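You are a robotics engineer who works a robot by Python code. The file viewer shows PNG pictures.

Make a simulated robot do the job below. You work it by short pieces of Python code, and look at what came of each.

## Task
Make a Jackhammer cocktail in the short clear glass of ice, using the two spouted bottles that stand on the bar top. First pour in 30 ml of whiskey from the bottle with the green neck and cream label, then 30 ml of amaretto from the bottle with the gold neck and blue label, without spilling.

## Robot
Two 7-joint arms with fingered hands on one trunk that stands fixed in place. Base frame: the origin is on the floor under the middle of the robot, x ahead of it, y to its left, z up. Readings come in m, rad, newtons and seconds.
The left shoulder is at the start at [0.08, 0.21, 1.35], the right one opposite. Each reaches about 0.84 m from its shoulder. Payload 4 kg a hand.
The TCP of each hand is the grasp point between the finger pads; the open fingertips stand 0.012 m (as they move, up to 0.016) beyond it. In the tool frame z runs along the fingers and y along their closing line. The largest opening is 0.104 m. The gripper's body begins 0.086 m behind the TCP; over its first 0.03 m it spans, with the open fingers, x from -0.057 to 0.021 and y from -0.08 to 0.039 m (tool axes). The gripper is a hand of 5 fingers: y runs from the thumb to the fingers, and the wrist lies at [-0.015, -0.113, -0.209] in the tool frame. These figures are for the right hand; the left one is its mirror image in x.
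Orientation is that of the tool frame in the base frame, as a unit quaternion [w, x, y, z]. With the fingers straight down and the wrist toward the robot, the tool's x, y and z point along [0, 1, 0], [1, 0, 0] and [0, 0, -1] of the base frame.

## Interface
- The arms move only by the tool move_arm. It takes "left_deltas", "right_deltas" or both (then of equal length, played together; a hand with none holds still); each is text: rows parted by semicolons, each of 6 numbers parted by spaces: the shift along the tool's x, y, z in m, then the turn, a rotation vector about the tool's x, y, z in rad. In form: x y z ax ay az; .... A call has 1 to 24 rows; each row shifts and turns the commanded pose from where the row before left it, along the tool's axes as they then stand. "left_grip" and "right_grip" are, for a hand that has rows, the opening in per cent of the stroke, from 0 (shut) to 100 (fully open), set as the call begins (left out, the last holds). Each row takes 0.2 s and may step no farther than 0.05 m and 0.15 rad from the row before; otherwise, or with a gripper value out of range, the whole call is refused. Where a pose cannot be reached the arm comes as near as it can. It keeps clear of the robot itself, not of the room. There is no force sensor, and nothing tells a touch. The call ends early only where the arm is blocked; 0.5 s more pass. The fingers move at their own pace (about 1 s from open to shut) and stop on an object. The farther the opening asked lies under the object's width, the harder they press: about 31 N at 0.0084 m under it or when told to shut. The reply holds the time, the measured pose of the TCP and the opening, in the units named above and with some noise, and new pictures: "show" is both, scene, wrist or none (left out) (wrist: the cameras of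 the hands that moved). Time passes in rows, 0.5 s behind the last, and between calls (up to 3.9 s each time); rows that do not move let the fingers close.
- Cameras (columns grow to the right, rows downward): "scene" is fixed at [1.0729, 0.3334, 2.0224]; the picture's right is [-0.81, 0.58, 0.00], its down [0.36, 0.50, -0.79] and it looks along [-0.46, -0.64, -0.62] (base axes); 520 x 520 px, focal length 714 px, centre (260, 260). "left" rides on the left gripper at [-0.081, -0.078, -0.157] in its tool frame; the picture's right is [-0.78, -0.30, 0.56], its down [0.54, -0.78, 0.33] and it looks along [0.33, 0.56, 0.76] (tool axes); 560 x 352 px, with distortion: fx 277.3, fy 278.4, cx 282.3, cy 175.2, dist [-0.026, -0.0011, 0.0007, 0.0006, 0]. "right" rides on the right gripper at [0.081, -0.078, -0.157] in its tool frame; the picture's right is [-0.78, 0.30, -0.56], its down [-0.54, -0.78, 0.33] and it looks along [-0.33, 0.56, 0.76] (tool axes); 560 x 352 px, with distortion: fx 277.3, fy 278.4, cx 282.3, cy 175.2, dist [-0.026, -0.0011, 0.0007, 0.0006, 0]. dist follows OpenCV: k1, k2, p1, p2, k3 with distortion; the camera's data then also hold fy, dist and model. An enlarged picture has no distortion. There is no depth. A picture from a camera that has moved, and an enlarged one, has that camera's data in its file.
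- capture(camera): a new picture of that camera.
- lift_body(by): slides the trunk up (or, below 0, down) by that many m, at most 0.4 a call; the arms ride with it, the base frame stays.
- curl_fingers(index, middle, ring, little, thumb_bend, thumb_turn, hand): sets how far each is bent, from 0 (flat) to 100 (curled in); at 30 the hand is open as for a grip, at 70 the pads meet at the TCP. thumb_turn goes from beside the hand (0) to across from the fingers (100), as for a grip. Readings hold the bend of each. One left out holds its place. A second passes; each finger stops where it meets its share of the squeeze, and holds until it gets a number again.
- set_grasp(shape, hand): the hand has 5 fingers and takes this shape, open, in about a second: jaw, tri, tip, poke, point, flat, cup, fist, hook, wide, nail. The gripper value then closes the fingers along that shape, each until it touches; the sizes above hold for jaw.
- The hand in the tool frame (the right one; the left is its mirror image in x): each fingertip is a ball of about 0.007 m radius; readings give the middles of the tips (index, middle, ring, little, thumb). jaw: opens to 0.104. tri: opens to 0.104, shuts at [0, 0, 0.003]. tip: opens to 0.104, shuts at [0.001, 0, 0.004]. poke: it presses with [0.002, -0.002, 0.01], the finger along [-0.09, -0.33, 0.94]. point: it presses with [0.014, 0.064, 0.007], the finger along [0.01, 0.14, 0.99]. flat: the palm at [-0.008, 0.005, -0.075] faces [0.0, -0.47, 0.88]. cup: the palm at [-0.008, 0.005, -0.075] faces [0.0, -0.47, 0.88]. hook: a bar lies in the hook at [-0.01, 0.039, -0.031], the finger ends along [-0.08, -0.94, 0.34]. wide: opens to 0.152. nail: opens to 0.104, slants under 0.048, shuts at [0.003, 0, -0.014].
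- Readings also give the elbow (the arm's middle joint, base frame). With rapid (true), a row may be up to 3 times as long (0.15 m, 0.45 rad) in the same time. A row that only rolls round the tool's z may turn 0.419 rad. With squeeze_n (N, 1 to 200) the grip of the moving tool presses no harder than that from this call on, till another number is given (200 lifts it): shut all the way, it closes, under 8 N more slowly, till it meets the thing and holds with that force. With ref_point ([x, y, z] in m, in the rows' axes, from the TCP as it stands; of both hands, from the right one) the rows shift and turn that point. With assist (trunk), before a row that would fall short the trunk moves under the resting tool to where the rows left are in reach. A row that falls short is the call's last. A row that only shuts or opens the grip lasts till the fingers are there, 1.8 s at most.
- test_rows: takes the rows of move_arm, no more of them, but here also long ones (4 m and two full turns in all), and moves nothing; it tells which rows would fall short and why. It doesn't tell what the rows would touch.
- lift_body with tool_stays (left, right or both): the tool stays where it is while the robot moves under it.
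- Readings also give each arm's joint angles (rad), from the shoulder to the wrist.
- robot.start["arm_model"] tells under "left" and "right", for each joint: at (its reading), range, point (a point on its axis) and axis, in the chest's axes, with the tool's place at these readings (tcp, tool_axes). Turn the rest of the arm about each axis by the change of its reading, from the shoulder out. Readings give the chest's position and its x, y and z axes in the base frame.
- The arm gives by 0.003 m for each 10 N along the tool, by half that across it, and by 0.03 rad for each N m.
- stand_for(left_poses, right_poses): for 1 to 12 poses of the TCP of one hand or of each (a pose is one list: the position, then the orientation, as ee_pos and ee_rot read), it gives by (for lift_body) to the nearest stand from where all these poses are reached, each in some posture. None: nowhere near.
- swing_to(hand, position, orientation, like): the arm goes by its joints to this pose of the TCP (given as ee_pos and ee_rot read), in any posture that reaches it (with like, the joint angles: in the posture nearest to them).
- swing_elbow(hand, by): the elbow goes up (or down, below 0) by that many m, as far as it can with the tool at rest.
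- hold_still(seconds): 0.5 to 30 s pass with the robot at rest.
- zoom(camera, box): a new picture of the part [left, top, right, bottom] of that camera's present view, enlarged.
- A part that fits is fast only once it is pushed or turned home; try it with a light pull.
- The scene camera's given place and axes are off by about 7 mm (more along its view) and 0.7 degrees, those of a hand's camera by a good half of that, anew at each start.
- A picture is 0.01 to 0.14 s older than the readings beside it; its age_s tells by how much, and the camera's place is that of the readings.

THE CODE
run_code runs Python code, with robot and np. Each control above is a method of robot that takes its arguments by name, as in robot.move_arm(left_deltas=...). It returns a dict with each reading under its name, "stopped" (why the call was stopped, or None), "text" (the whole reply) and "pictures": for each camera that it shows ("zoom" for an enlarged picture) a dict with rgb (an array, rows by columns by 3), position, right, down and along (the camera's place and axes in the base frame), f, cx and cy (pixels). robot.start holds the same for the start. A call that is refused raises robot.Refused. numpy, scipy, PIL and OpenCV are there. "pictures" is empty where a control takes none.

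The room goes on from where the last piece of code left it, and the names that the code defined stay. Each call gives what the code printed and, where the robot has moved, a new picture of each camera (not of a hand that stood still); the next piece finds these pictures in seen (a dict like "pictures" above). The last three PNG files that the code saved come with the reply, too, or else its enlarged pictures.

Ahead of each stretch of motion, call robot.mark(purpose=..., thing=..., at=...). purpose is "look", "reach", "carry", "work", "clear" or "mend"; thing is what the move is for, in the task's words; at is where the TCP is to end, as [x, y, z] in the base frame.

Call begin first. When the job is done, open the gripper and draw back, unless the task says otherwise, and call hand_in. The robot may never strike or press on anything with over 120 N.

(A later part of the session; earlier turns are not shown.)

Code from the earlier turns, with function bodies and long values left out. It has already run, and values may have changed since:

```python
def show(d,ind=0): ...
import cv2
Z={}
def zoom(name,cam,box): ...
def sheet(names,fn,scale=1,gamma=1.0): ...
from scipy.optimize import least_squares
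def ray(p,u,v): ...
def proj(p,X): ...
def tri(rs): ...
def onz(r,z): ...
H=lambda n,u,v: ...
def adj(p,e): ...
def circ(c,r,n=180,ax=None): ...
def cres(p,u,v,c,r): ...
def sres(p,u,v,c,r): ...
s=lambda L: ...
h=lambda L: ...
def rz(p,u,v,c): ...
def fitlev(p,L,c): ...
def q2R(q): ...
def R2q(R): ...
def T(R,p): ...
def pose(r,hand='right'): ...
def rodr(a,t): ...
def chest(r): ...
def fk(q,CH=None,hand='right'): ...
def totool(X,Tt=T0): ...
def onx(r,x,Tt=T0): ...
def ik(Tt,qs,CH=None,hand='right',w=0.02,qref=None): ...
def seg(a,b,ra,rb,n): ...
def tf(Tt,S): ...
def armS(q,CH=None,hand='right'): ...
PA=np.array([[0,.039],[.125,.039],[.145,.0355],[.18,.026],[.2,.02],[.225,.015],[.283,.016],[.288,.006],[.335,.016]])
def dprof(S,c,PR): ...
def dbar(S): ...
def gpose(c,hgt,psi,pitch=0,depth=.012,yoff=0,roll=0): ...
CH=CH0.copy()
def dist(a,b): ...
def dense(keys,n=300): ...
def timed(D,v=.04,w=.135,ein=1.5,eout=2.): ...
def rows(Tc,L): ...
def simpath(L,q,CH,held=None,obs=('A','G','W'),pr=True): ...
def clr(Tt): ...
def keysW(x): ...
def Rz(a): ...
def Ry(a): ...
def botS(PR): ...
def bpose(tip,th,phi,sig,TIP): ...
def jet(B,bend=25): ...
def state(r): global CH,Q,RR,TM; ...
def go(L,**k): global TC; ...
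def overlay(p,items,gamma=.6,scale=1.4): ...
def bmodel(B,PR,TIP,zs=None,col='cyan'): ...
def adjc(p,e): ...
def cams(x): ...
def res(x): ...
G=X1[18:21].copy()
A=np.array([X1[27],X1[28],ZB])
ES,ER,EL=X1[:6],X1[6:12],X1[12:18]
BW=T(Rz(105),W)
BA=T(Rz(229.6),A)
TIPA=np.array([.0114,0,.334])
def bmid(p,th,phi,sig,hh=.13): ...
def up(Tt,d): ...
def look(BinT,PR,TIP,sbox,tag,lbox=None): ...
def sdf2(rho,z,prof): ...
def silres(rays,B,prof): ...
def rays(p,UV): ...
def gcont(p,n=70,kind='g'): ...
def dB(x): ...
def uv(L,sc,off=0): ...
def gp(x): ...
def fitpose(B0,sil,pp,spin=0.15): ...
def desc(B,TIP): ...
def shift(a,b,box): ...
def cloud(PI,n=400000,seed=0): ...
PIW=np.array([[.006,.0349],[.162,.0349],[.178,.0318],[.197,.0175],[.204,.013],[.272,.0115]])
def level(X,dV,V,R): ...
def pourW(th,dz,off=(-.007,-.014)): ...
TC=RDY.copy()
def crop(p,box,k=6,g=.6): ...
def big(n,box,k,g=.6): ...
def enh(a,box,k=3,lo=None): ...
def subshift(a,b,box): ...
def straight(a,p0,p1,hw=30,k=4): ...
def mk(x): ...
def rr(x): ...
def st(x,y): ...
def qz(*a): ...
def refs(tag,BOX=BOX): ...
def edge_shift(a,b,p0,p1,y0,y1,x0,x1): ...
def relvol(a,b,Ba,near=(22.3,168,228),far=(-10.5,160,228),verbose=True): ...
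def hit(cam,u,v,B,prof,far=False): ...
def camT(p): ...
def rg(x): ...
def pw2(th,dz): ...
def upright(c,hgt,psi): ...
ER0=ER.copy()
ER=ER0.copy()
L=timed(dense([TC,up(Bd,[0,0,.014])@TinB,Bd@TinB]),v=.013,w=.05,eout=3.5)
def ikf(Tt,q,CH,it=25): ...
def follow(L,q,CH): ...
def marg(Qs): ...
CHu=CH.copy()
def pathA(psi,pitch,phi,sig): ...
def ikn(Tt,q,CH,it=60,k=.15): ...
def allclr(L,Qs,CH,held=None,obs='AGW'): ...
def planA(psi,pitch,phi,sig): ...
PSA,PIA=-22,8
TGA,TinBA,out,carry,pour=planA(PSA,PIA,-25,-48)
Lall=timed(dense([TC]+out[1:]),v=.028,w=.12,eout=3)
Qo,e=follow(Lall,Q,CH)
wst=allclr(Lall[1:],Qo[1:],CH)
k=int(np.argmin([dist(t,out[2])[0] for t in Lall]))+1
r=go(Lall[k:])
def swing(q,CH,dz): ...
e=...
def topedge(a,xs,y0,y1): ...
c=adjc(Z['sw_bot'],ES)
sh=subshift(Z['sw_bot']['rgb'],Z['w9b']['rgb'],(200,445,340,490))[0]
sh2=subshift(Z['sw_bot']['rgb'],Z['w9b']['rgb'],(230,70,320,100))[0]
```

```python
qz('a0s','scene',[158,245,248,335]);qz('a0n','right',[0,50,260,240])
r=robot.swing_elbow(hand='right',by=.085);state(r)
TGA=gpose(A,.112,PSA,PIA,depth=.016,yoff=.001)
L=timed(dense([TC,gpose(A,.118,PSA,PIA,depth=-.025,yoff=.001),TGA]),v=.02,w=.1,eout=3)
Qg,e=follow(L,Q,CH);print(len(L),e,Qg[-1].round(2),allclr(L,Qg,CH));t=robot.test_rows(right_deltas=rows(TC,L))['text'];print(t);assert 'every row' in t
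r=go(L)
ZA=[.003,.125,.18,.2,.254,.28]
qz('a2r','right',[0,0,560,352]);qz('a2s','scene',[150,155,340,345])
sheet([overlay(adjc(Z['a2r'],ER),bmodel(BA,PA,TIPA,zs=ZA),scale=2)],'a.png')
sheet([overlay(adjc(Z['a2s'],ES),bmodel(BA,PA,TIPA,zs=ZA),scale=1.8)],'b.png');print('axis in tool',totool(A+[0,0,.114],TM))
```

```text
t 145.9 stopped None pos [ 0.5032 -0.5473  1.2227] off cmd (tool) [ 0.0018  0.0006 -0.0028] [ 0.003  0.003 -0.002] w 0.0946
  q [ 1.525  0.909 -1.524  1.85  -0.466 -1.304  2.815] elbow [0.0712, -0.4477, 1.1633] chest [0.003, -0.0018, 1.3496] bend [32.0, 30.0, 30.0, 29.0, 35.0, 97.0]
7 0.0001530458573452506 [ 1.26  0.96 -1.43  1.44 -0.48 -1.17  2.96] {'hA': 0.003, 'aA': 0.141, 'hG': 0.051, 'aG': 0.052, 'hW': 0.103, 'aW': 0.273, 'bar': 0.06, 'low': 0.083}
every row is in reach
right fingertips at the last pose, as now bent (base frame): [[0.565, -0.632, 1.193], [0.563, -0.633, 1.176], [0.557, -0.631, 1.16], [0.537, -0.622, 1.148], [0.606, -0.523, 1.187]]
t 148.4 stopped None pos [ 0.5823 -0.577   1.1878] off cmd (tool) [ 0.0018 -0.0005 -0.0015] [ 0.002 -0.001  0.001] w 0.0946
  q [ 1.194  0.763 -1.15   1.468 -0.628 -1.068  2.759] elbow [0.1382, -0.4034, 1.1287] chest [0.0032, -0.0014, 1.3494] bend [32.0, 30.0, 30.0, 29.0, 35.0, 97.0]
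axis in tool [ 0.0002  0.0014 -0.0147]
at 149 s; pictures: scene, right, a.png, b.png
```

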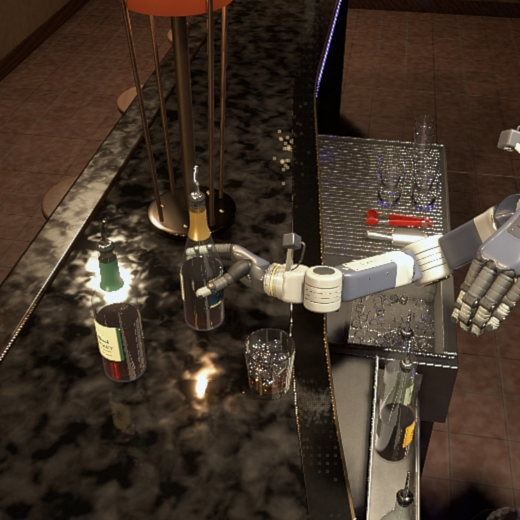

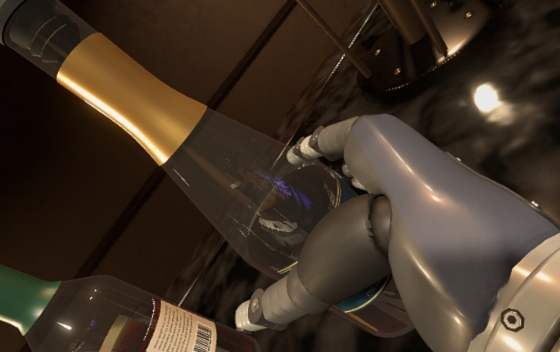

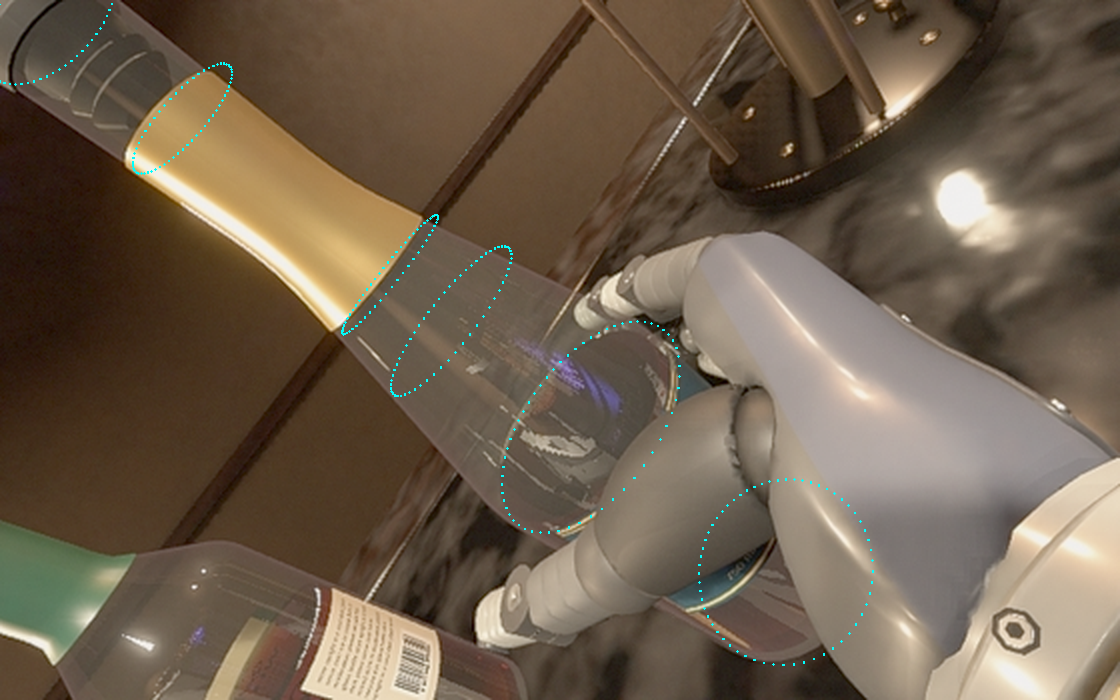

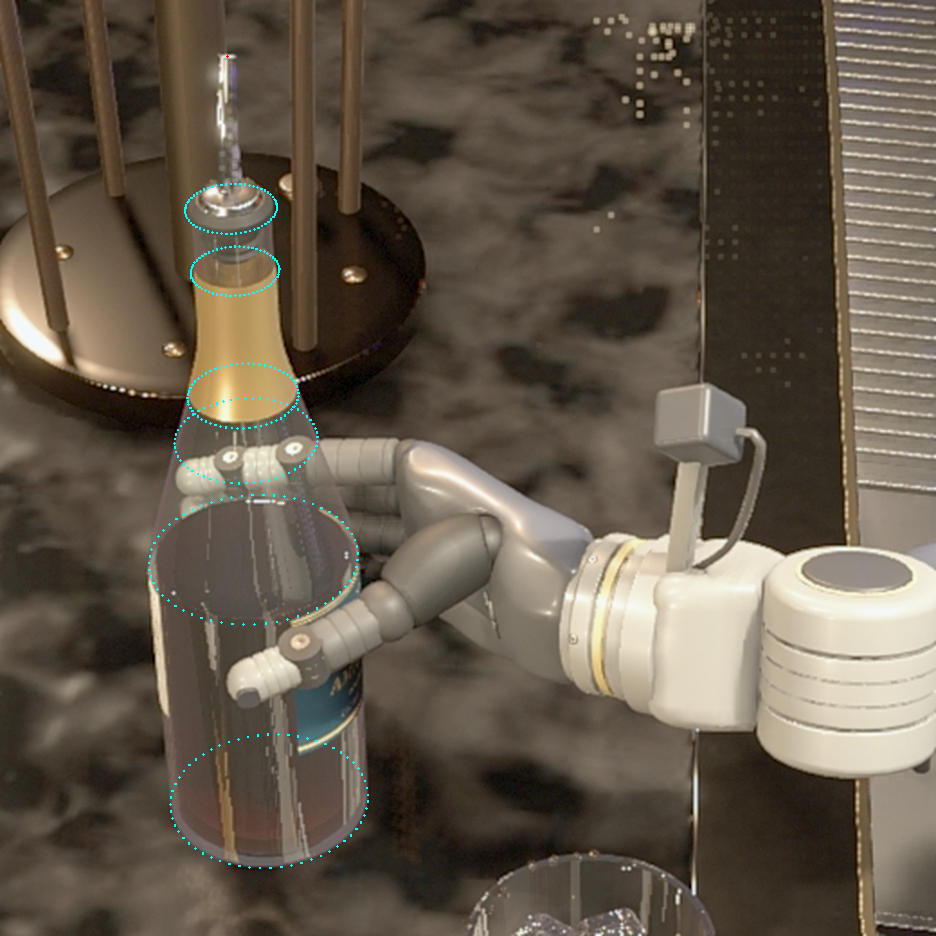

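```python
r=go([TC]*2,right_grip=0);print(r['right_fingertips'])
qz('a3r','right',[0,0,560,352]);qz('a3s','scene',[150,155,340,345]);qz('a3n','right',[0,0,290,185]);qz('a3l','right',[225,150,385,290]);qz('a3t','scene',[155,155,245,245])
BinT=np.linalg.inv(TM)@BA;TinB=np.linalg.inv(BinT);TGAc=TC.copy();print(BinT)
sheet(['a3n','a3l'],'a.png',1.6,.55);sheet([overlay(adjc(Z['a3s'],ES),bmodel(BA,PA,TIPA,zs=ZA),scale=1.6)],'b.png')
```

```text
t 155.5 stopped None pos [ 0.5825 -0.5784  1.1878] off cmd (tool) [ 0.0019  0.0008 -0.0008] [ 0.002  0.003 -0.001] w 0.0649
  q [ 1.194  0.763 -1.152  1.468 -0.628 -1.066  2.759] elbow [0.1382, -0.4034, 1.1287] chest [0.0028, -0.0028, 1.3504] bend [43.0, 42.0, 41.0, 33.0, 47.0, 99.0]
[[0.0068, 0.042, 0.0038], [-0.0105, 0.0433, 0.0049], [-0.0278, 0.045, 0.0004], [-0.0428, 0.0566, -0.0179], [0.0007, -0.0367, 0.0029]]
[[-0.0438  0.1292  0.9906 -0.1128]
 [ 0.9483  0.3173  0.0005  0.0002]
 [-0.3143  0.9395 -0.1364  0.0001]
 [ 0.      0.      0.      1.    ]]
at 158 s; pictures: scene, right, a.png, b.png
```

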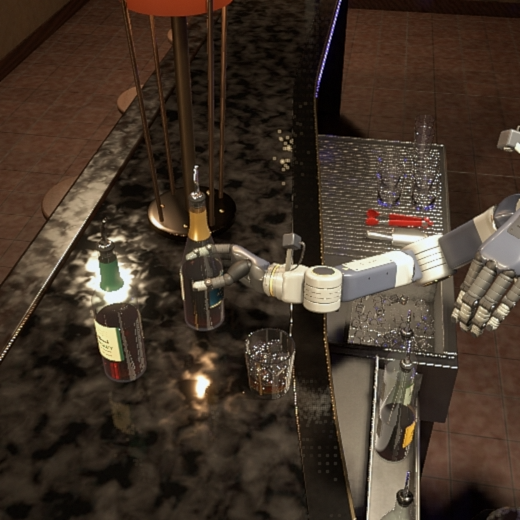

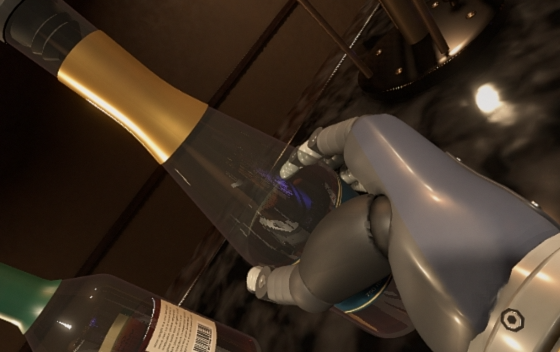

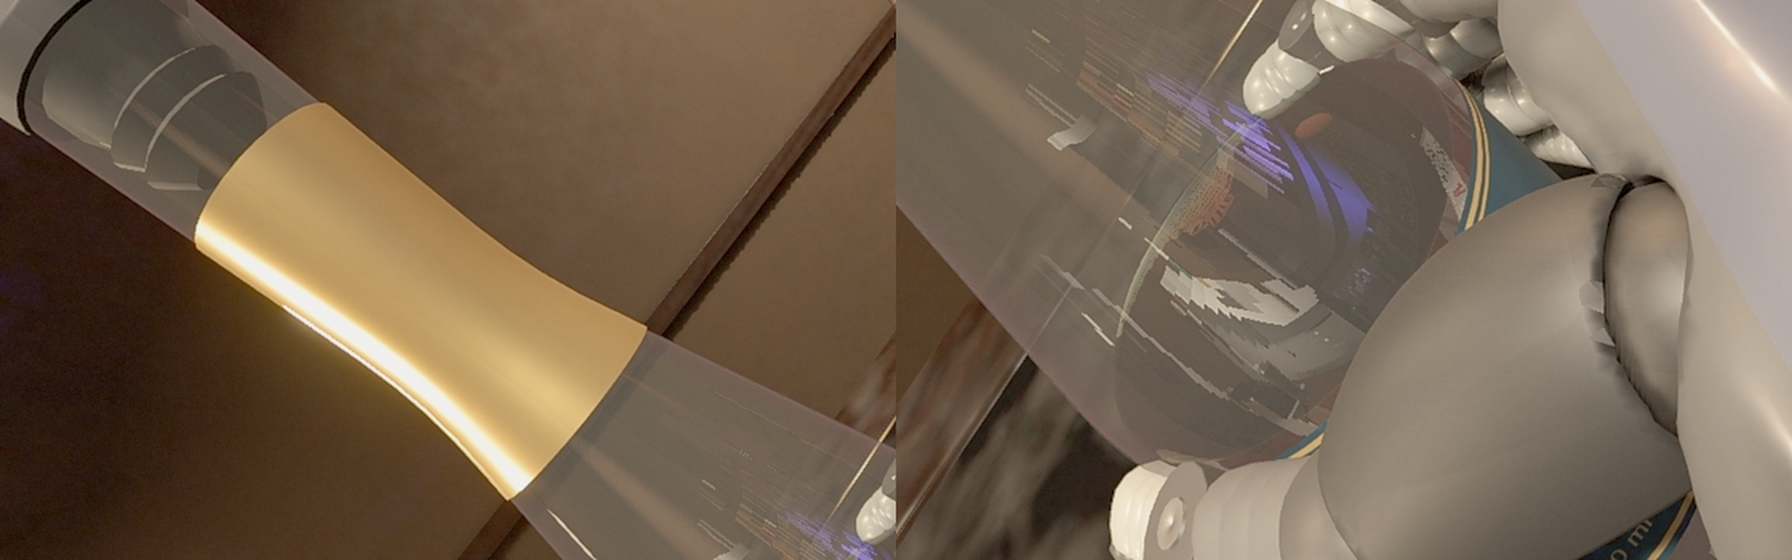

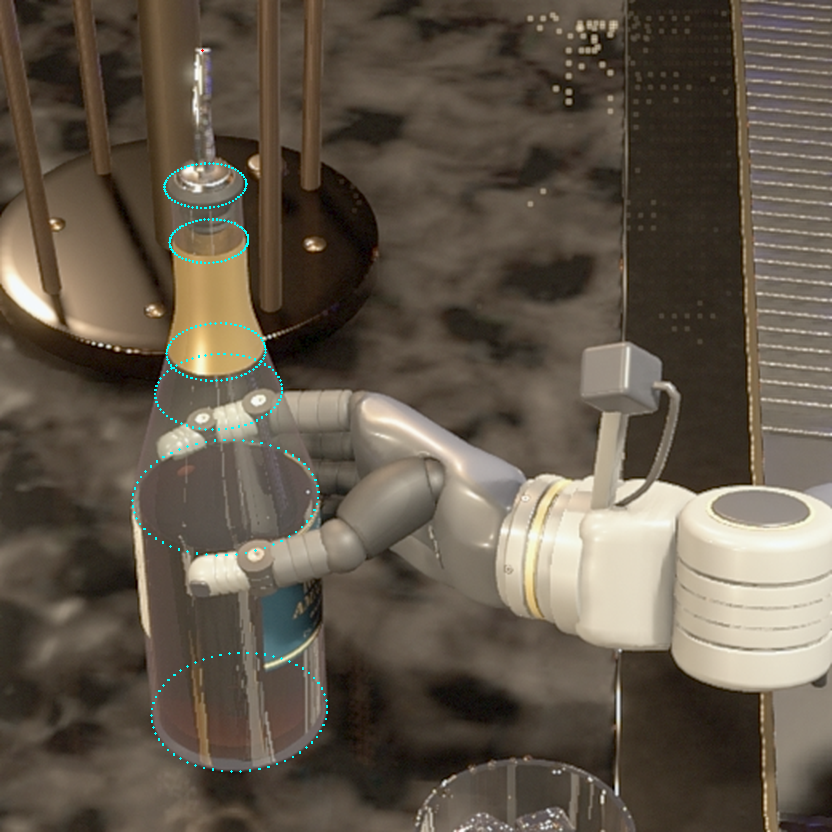

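```python
r=robot.hold_still(seconds=.5);state(r);print(r['right_fingertips'])
qz('a3f','right',[290,110,400,220]);sheet(['a3f'],'a.png',2,.55)
```

```text
t 158.8 stopped None pos [ 0.5826 -0.5783  1.1879] off cmd (tool) [ 0.002   0.0006 -0.0008] [ 0.002 -0.    -0.001] w 0.0569
  q [ 1.194  0.763 -1.152  1.468 -0.628 -1.068  2.758] elbow [0.1382, -0.4034, 1.1287] chest [0.003, -0.0025, 1.3504] bend [44.0, 43.0, 41.0, 33.0, 58.0, 99.0]
[[0.0068, 0.042, 0.0038], [-0.0106, 0.0418, 0.0042], [-0.0269, 0.0454, 0.0], [-0.0428, 0.0566, -0.0179], [0.0007, -0.0367, 0.0029]]
at 159 s; pictures: scene, a.png
```

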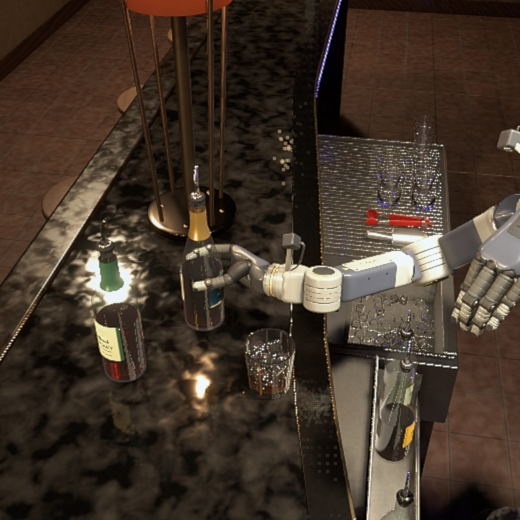

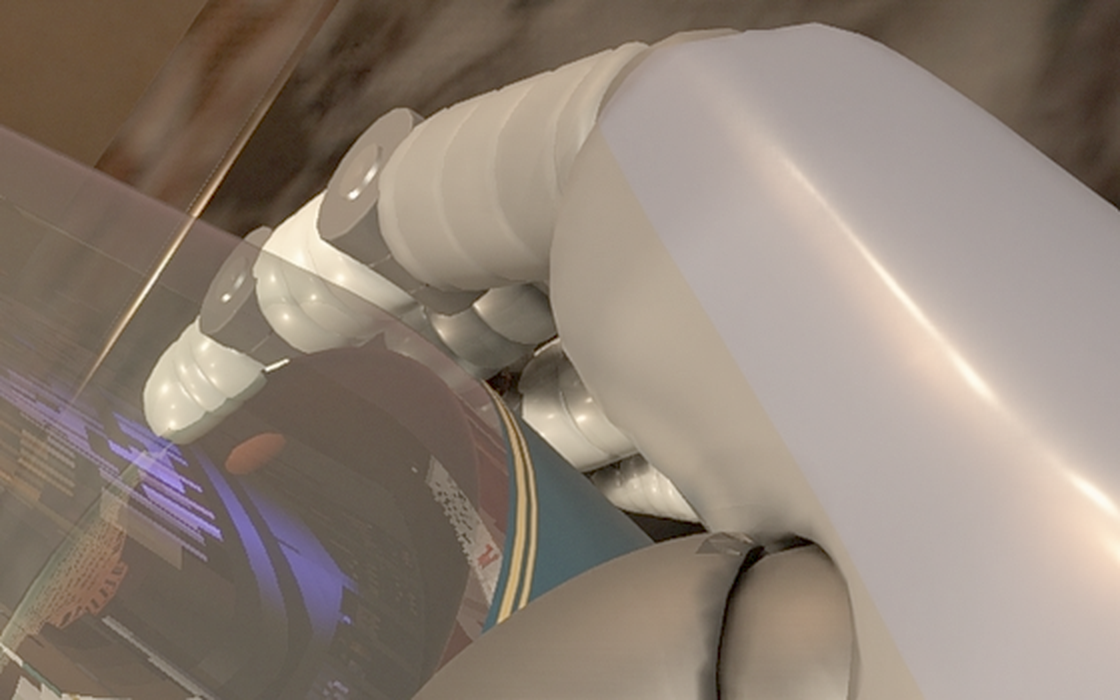

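```python
r=robot.curl_fingers(index=70,middle=70,ring=70,little=70,thumb_bend=70,hand='right');state(r);print(r['right_fingertips'],r['right_shape'])
qz('a3g','right',[290,110,400,220]);qz('a3n2','right',[0,0,290,185]);sheet(['a3g'],'a.png',2,.55)
print(subshift(Z['a3n']['rgb'],Z['a3n2']['rgb'],(110,50,420,320)))
```

```text
t 159.8 stopped None pos [ 0.5786 -0.5817  1.1893] off cmd (tool) [ 0.003   0.0053 -0.0034] [-0.005 -0.001 -0.018] w 0.0731
  q [ 1.201  0.764 -1.155  1.468 -0.635 -1.068  2.749] elbow [0.1356, -0.4057, 1.1275] chest [0.0026, -0.002, 1.349] bend [47.0, 47.0, 46.0, 48.0, 33.0, 100.0]
[[0.0053, 0.0357, 0.004], [-0.0118, 0.0361, 0.0067], [-0.0286, 0.0393, 0.0003], [-0.0472, 0.0352, -0.011], [-0.0023, -0.0518, 0.0042]] fingers
(array([-9.3643, 17.4045]), 0.991)
at 160 s; pictures: scene, right, a.png
```

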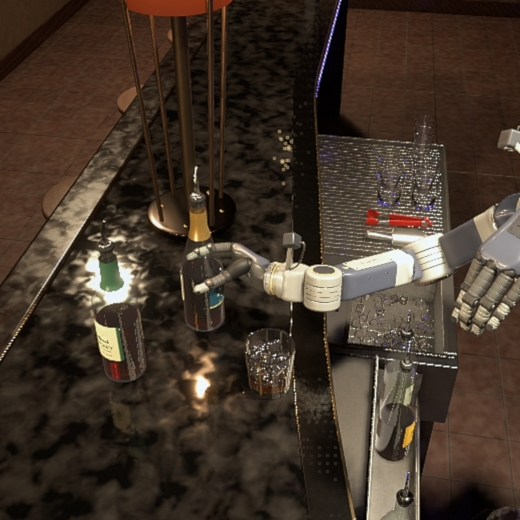

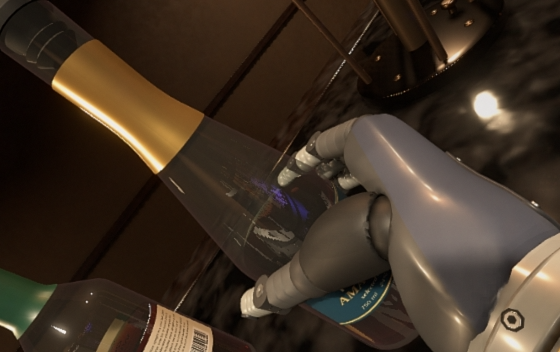

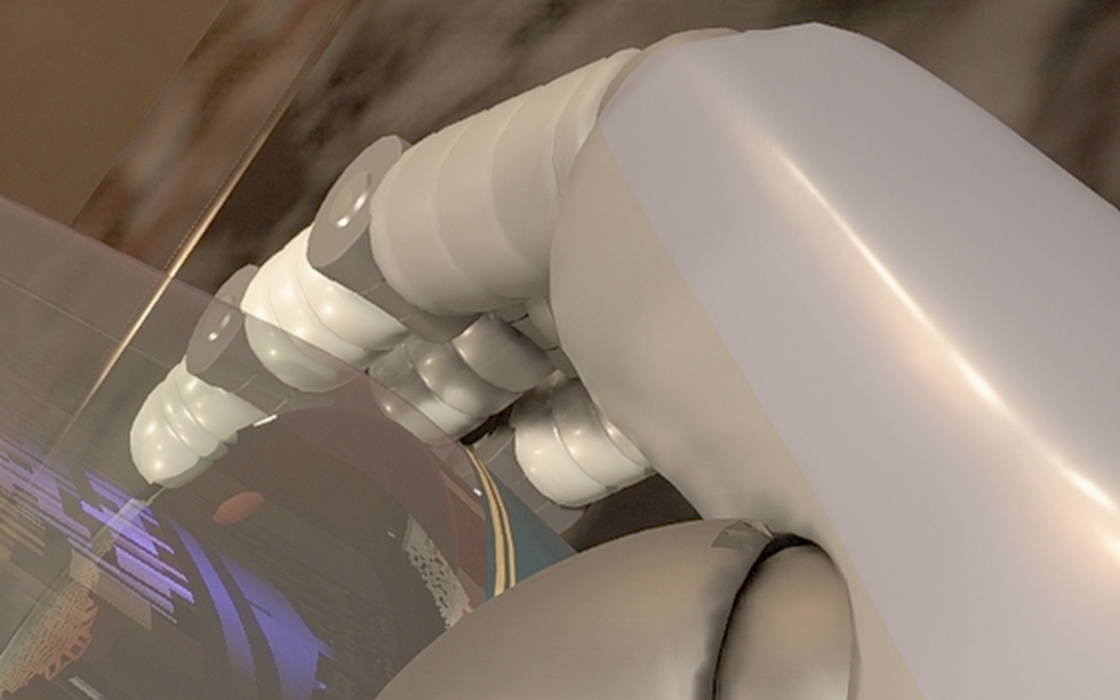

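```python
robot.mark(purpose='mend',thing='grip on the amaretto bottle',at=[float(v) for v in TC[:3,3]])
r=go([TC]*3,right_grip=0);print(r['right_fingertips'],r['right_shape'])
r=robot.hold_still(seconds=.8);state(r);print(r['right_fingertips'],r['right_shape'])
qz('a3g','right',[290,110,400,220]);qz('a3n2','right',[0,0,290,185]);qz('a3s','scene',[150,155,340,345]);qz('a3t2','scene',[155,155,245,245])
print(subshift(Z['a3n']['rgb'],Z['a3n2']['rgb'],(110,50,420,320)),subshift(Z['a3t']['rgb'],Z['a3t2']['rgb'],(190,200,295,320)))
sheet([overlay(adjc(Z['a3s'],ES),bmodel(BA,PA,TIPA,zs=ZA),scale=1.6),overlay(Z['a3g'],[],scale=1.6)],'b.png')
```

```text
t 160.7 stopped None pos [ 0.5818 -0.5788  1.1884] off cmd (tool) [ 0.0024  0.0014 -0.0014] [-0.002  0.002 -0.012] w 0.0731
  q [ 1.197  0.763 -1.154  1.468 -0.635 -1.07   2.758] elbow [0.1366, -0.404, 1.1294] chest [0.0031, -0.002, 1.349] bend [48.0, 47.0, 45.0, 47.0, 34.0, 99.0]
[[0.0055, 0.0363, 0.0037], [-0.0109, 0.0377, 0.0045], [-0.0282, 0.0394, 0.0004], [-0.0448, 0.0379, -0.0114], [-0.0001, -0.0457, 0.0059]] jaw
t 161.5 stopped None pos [ 0.5818 -0.5789  1.1884] off cmd (tool) [ 0.0024  0.0015 -0.0014] [-0.002  0.002 -0.012] w 0.0731
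  q [ 1.197  0.763 -1.154  1.468 -0.635 -1.07   2.758] elbow [0.1366, -0.404, 1.1294] chest [0.0031, -0.0021, 1.349] bend [48.0, 47.0, 45.0, 48.0, 35.0, 99.0]
[[0.0055, 0.0363, 0.0037], [-0.0109, 0.0377, 0.0045], [-0.0268, 0.0401, 0.0001], [-0.0462, 0.0379, -0.0122], [-0.0003, -0.0461, 0.0039]] jaw
(array([-10.902 ,  14.8796]), 0.985) (array([1.5884, 5.154 ]), 0.969)
at 162 s; pictures: scene, b.png
```

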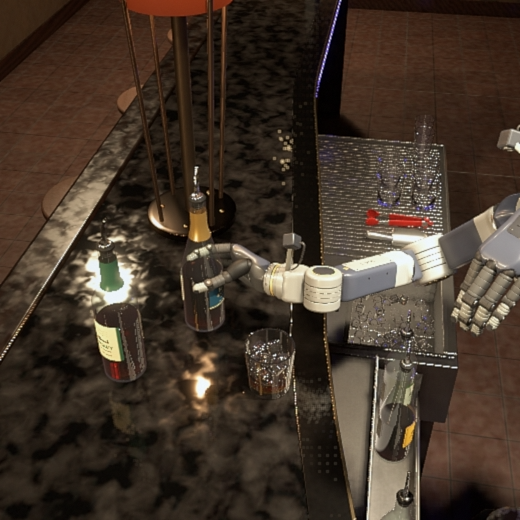

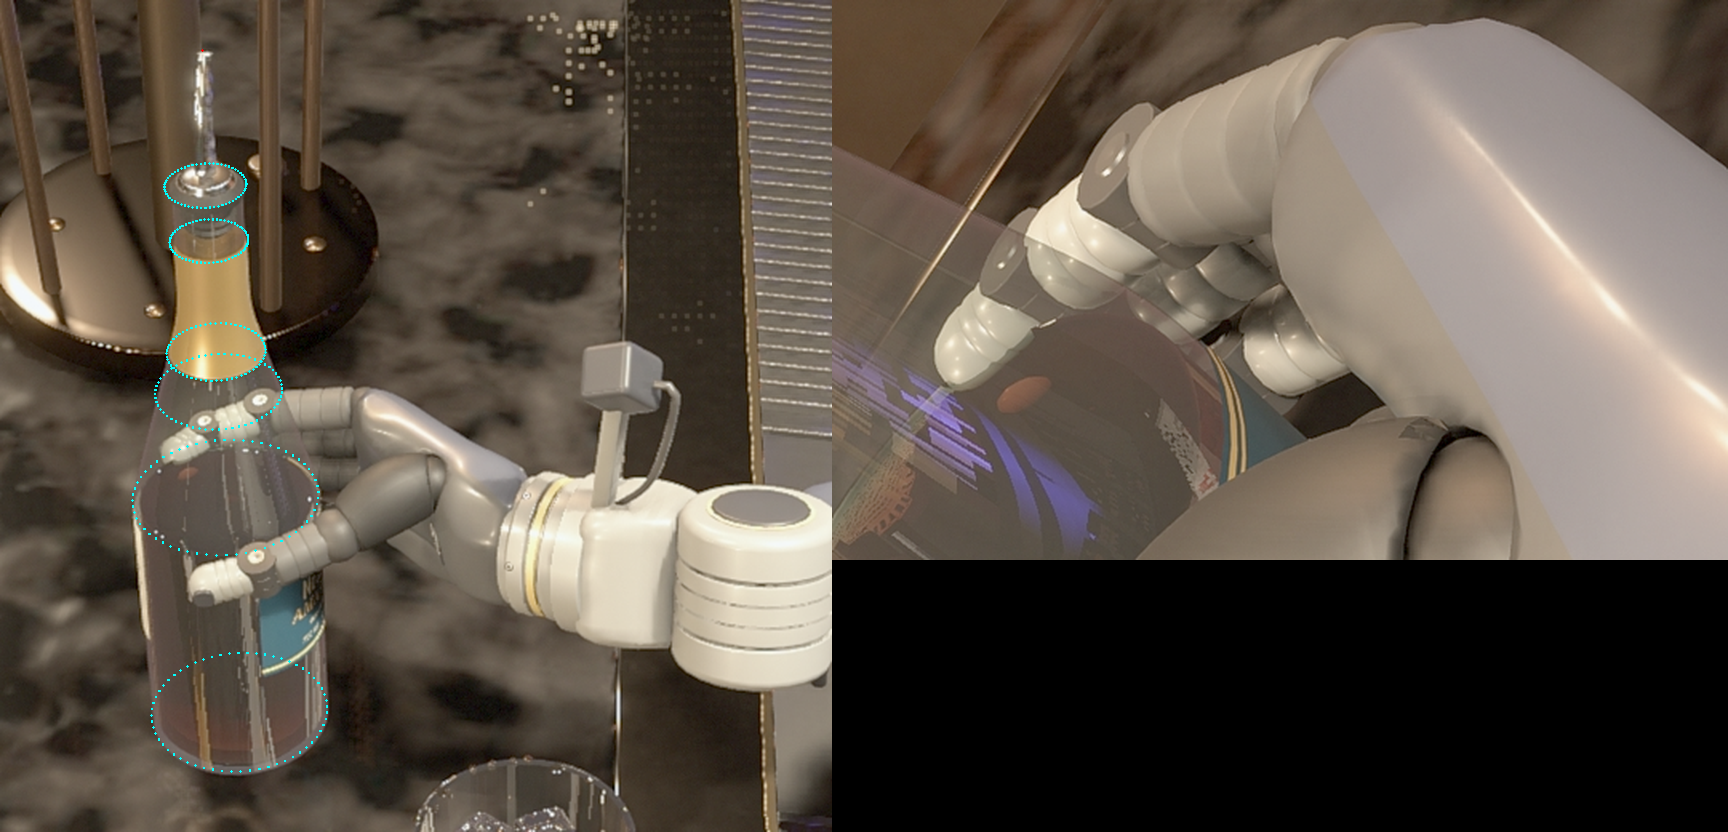

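```python
BA2=BA.copy();BA2[:3,3]+=[.0008,.0018,0];BinT=np.linalg.inv(TM)@BA2;TinB=np.linalg.inv(BinT);heldA=tf(BinT,botS(PA))
PHI,SIG=-25,-48
def pourA(th,dz,off=None):
    jh=np.radians(PHI-18);off=(-.008*np.cos(jh),-.008*np.sin(jh)) if off is None else off
    return bpose(G+[off[0],off[1],dz],th,PHI,SIG,TIPA)@TinB
robot.mark(purpose='carry',thing='amaretto bottle to the glass',at=[float(v) for v in pourA(72,.085)[:3,3]])
r=robot.lift_body(by=.02);TC=up(TC,[0,0,.02]);state(r);print(r['right_fingertips'])
qz('a4n','right',[0,0,290,185]);sh=subshift(Z['a3n2']['rgb'],Z['a4n']['rgb'],(100,60,410,335));print(sh)
```

```text
t 162.5 stopped None pos [ 0.5829 -0.5763  1.2071] off cmd (tool) [ 0.0011 -0.0013 -0.0012] [ 0.002 -0.    -0.001] w 0.0727
  q [ 1.192  0.756 -1.145  1.473 -0.634 -1.07   2.756] elbow [0.1384, -0.4012, 1.1451] chest [0.0049, -0.0038, 1.3687] bend [48.0, 47.0, 45.0, 48.0, 35.0, 100.0]
[[0.0047, 0.0352, 0.0035], [-0.0127, 0.0358, 0.0055], [-0.0286, 0.0388, -0.0002], [-0.047, 0.0366, -0.0118], [-0.0011, -0.046, 0.005]]
(array([ 7.5578, -0.896 ]), 0.982)
at 162 s; pictures: scene, right, left, 206_zoom.png
```

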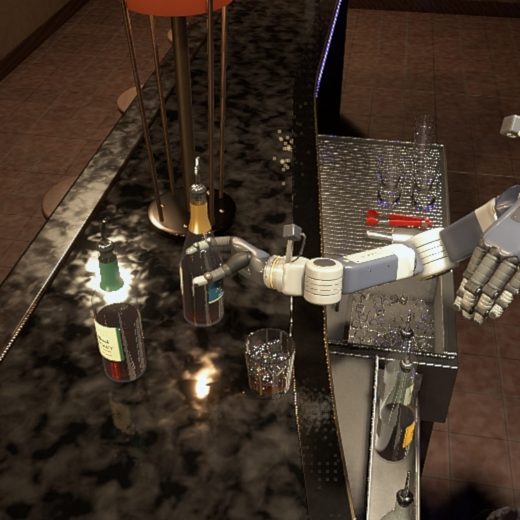

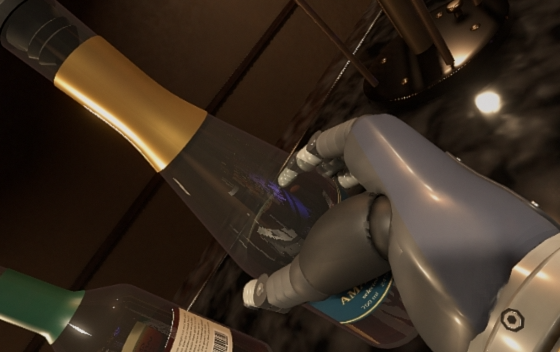

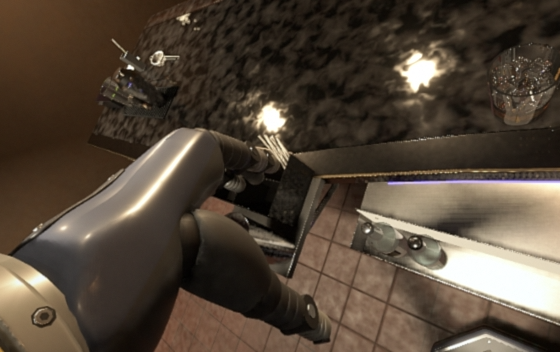

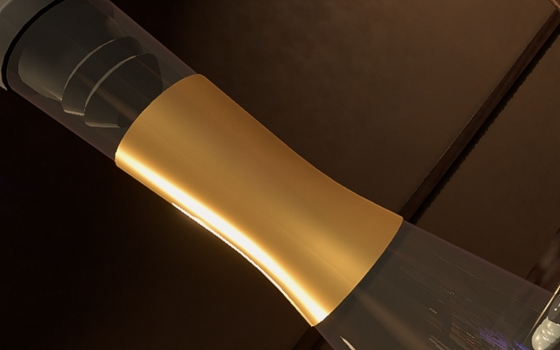

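```python
r=robot.lift_body(by=.085);TC=up(TC,[0,0,.085]);state(r)
PIA_=np.array([[.006,.0359],[.125,.0359],[.145,.0327],[.18,.0232],[.2,.017],[.225,.012],[.277,.011]])
XA,dVA=cloud(PIA_);VA=(XA[:,2]<.124).sum()*dVA;print('capacity',len(XA)*dVA,'fill',VA)
for th in(70,75,80,85,90,95,97,100,105):
    R=Ry(th)@Rz(-48);lv,c=level(XA,dVA,VA,R);print(th,'head over tip %.3f, over mouth %.3f'%(lv-R[2]@TIPA,lv-R[2]@[0,0,.28]),'liquid com',c[2].round(3))
kc=[TC,bmid([.505,-.49,1.295],22,-50,-70,.11)@TinB,bmid([.425,-.37,1.25],50,-35,-57,.11)@TinB,pourA(72,.08)]
LC=timed(dense(kc),v=.026,w=.1,eout=3);LPt=[pourA(80,.05),pourA(87,.028),pourA(94,.02),pourA(100,.018)]
Qc,e=follow(LC+LPt,Q,CH);print(len(LC),e,Qc[len(LC)-1].round(2),Qc[-1].round(2),marg(Qc).round(2),allclr(LC+LPt,Qc,CH,heldA,'GW'))
print(robot.test_rows(right_deltas=rows(TC,LC+LPt))['text'])
```

```text
t 164.1 stopped None pos [ 0.5824 -0.5784  1.2906] off cmd (tool) [-0.0003  0.0008 -0.0006] [ 0.002  0.003 -0.001] w 0.073
  q [ 1.196  0.756 -1.152  1.471 -0.637 -1.068  2.761] elbow [0.1358, -0.404, 1.2319] chest [0.0054, -0.0043, 1.4547] bend [49.0, 47.0, 46.0, 48.0, 34.0, 100.0]
capacity 704.6157673491 fill 476.44628841630004
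70 head over tip -0.061, over mouth -0.050 liquid com 0.071
75 head over tip -0.042, over mouth -0.035 liquid com 0.075
80 head over tip -0.022, over mouth -0.020 liquid com 0.08
85 head over tip -0.003, over mouth -0.006 liquid com 0.09
90 head over tip 0.016, over mouth 0.009 liquid com 0.102
95 head over tip 0.037, over mouth 0.025 liquid com 0.109
97 head over tip 0.045, over mouth 0.031 liquid com 0.111
100 head over tip 0.058, over mouth 0.041 liquid com 0.114
105 head over tip 0.080, over mouth 0.058 liquid com 0.117
19 0.00011673800335761458 [ 1.64  0.41 -1.22  2.16  0.84 -1.91  1.88] [ 1.37  0.93 -1.15  1.87  1.53 -2.    2.38] [0.23 1.24 1.34 0.4  1.34 0.01 0.29] {'hG': 0.085, 'aG': 0.116, 'bG': 0.021, 'hW': 0.118, 'aW': 0.286, 'bW': 0.115, 'bar': 0.079, 'low': 0.088, 'bbar': 0.086, 'blow': 0.091}
every row is in reach
right fingertips at the last pose, as now bent (base frame): [[0.363, -0.256, 1.193], [0.347, -0.25, 1.196], [0.331, -0.251, 1.199], [0.311, -0.255, 1.211], [0.385, -0.222, 1.265]]
at 164 s; pictures: scene, right, left
```

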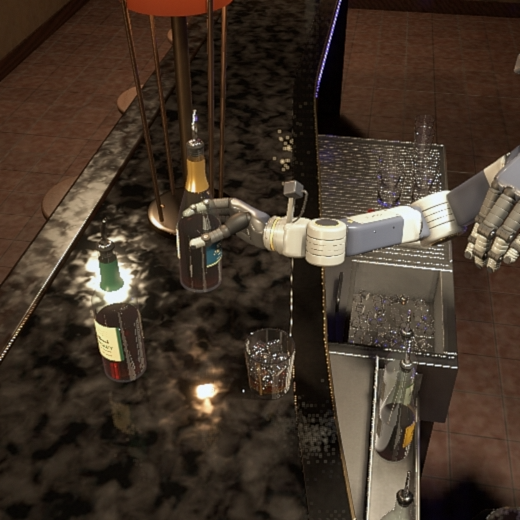

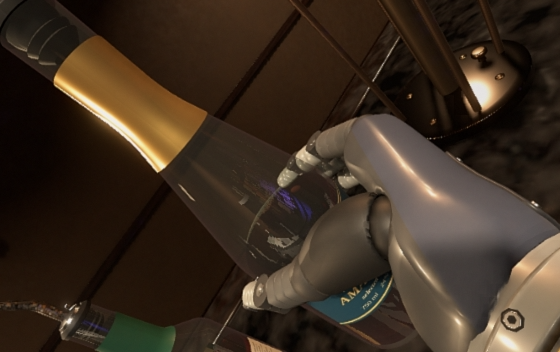

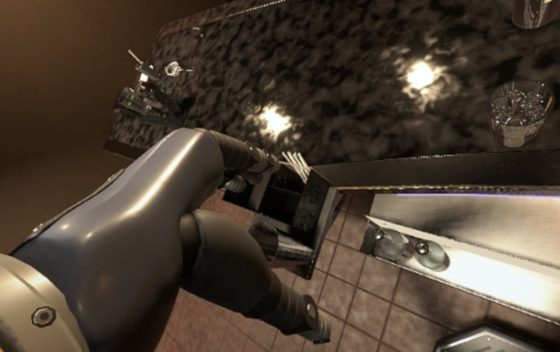

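```python
r=go(LC);print(r['right_fingertips'])
B=TM@BinT;desc(B,TIPA)
qz('a5r','right',[0,0,560,352]);qz('a5s','scene',[230,240,450,460]);qz('a5l','left',[410,30,560,230])
it=bmodel(B,PA,TIPA,zs=ZA)+[(circ(G,.0427),'yellow')]
sheet([overlay(adjc(Z['a5r'],ER),it,scale=2)],'a.png');sheet([overlay(adjc(Z['a5s'],ES),it,scale=1.8),overlay(adjc(Z['a5l'],EL),it,scale=1.8)],'b.png')
```

```text
t 169.1 stopped None pos [ 0.378  -0.2483  1.181 ] off cmd (tool) [ 0.0002  0.0006 -0.0002] [-0.001 -0.002 -0.011] w 0.0723
  q [ 1.655  0.403 -1.23   2.168  0.829 -1.904  1.862] elbow [0.0533, -0.3184, 1.1783] chest [0.0052, -0.0018, 1.4564] bend [48.0, 47.0, 45.0, 49.0, 35.0, 99.0]
[[0.0064, 0.0349, 0.0045], [-0.0117, 0.0365, 0.0045], [-0.0285, 0.0403, -0.0001], [-0.0477, 0.0357, -0.0121], [-0.0005, -0.0458, 0.0047]]
tilt 71.5 heading -24.5 spin -48.1 tip-G [-0.0055  0.0066  0.0815]
at 169 s; pictures: scene, right, a.png, b.png
```

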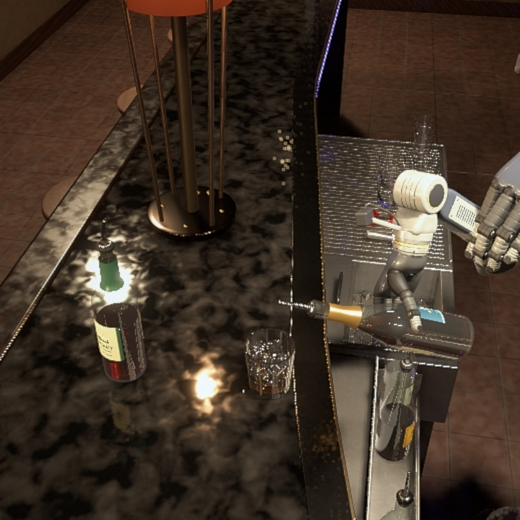

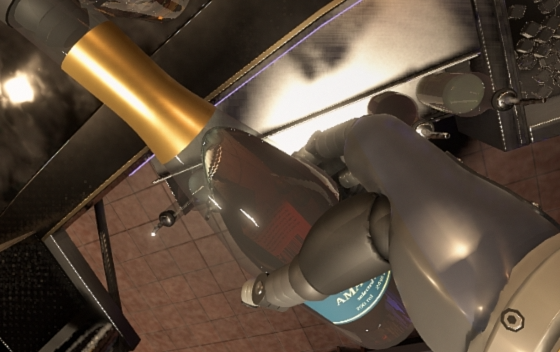

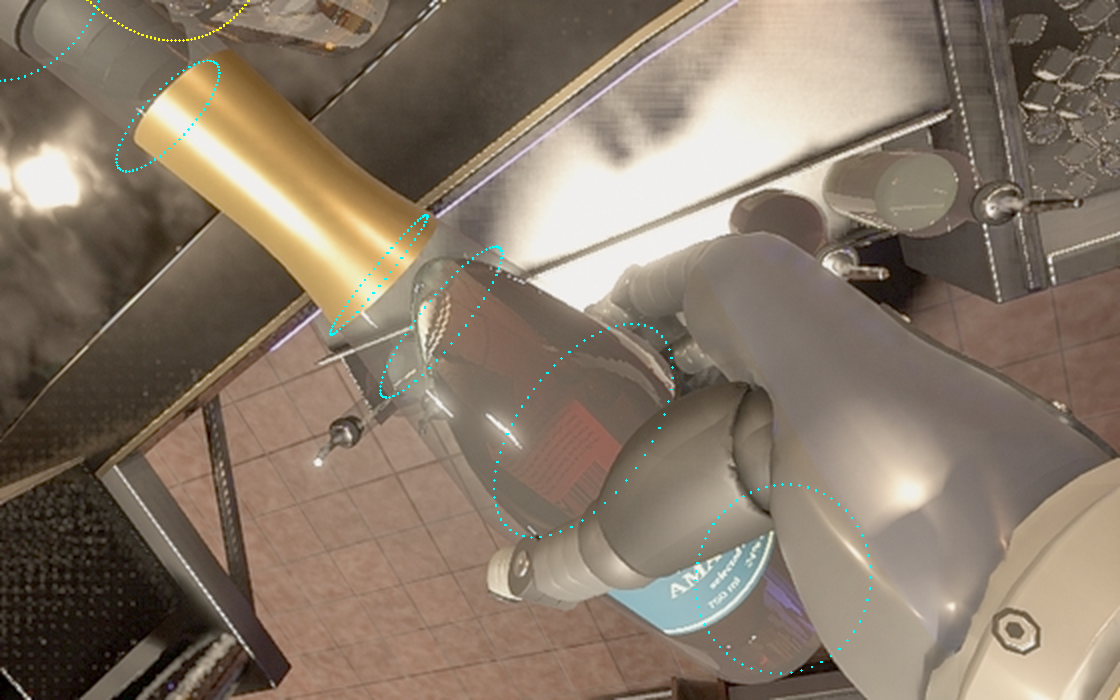

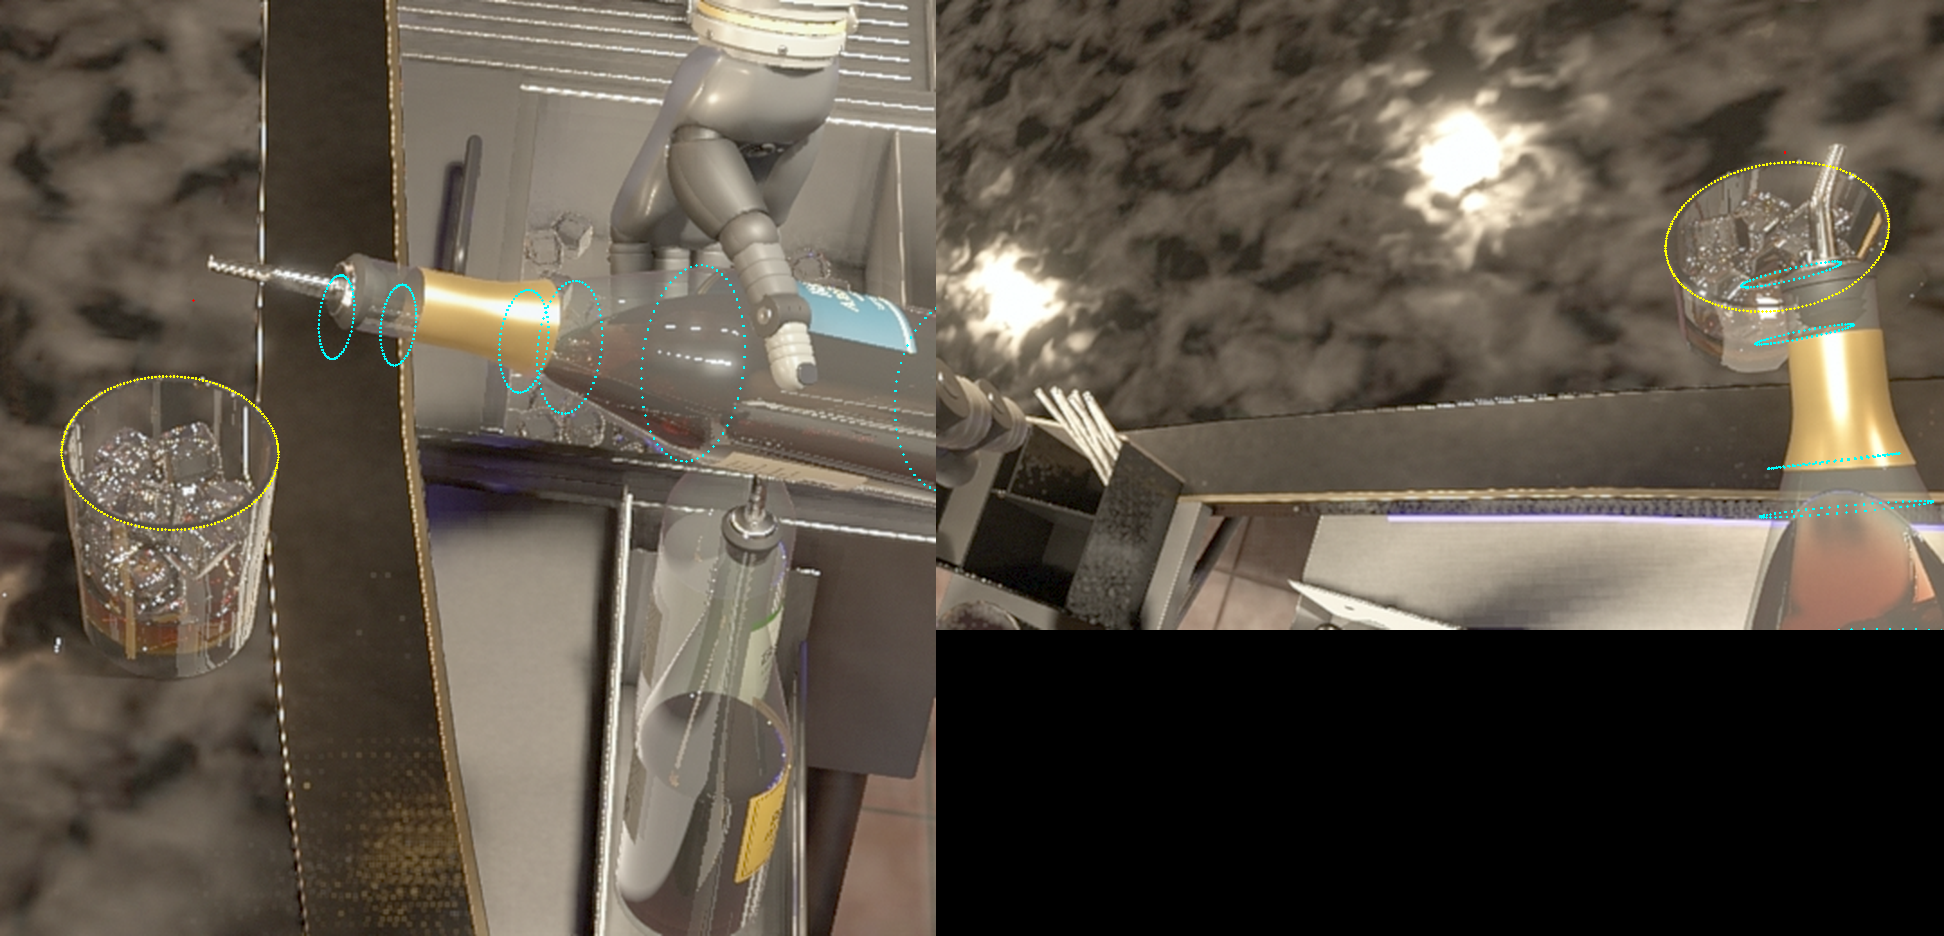

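```python
qz('a5st','scene',[270,265,370,365]);qz('a5sb','scene',[355,265,485,395]);qz('a5lt','left',[470,50,560,170]);qz('a5n','right',[0,0,290,185]);qz('g5s','scene',[225,318,315,408]);qz('g5l','left',[480,70,560,130])
sheet(['a5st','a5sb'],'a.png',1.6,.6);sheet(['a5lt','a5n'],'b.png',1.7,.6);sheet(['g5s','g5l'],'c.png',1.6,.6)
calp=[('a3n',uv([(325,104),(265,128),(218,182),(197,246),(400,165),(470,222),(550,275),(647,327),(585,415),(510,500),(300,318),(400,387),(455,440)],1.6)),
('sa_top',uv([(298,490),(301,600),(295,655),(288,700),(370,742),(479,680),(460,640),(447,600),(443,490)],1.5)),
('r2a',uv([(1095,262),(1125,335),(1145,385),(1150,430),(1215,463),(1322,380),(1275,315),(1250,265),(1228,212)],1.4,784))]
RS=[rays(adjc(Z[n],(ER if n=='a3n' else ER0) if n[0]!='s' else ES),c) for n,c in calp]
def gpa(x): return np.array([[x[0],x[1]],[.21,x[2]],[.222,x[3]],[x[4],x[5]]])
xi=np.r_[.2,.0198,.017,.015,.254,.0142]
f=least_squares(lambda x:np.r_[np.concatenate([silres(RS[i],BA@T(np.eye(3),x[6+3*i:9+3*i]),gpa(x)) for i in range(3)])/.0003,x[6:9]/.002,x[9:12]/.0007,x[12:]/.002,(x[:6]-xi)/.004],np.r_[xi,np.zeros(9)],loss='soft_l1',x_scale=.001,max_nfev=40)
GPA=gpa(f.x);print(GPA,f.x[6:].reshape(3,3),np.round(f.fun,1))
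```

```text
[[0.2012 0.0198]
 [0.21   0.0169]
 [0.222  0.0144]
 [0.255  0.0138]] [[-0.0012  0.0026  0.001 ]
 [ 0.0003  0.0004  0.0006]
 [-0.     -0.0005  0.0007]] [ 0.   0.2 -0.2  0.3 -0.6 -1.3  0.5 -0.2 -0.9  0.7 -0.2 -1.  -0.4  0.5  2.4  0.1 -0.9 -0.8  0.7 -0.3 -0.5  2.9 -2.   0.1  0.6  0.2  0.5 -1.3  0.8 -0.3  0.1
 -0.6  1.3  0.5  0.4  0.6  0.9 -0.  -0.3  0.4  0.3  0.  -0.  -0.1  0.2 -0.1]
at 169 s; pictures: a.png, b.png, c.png
```

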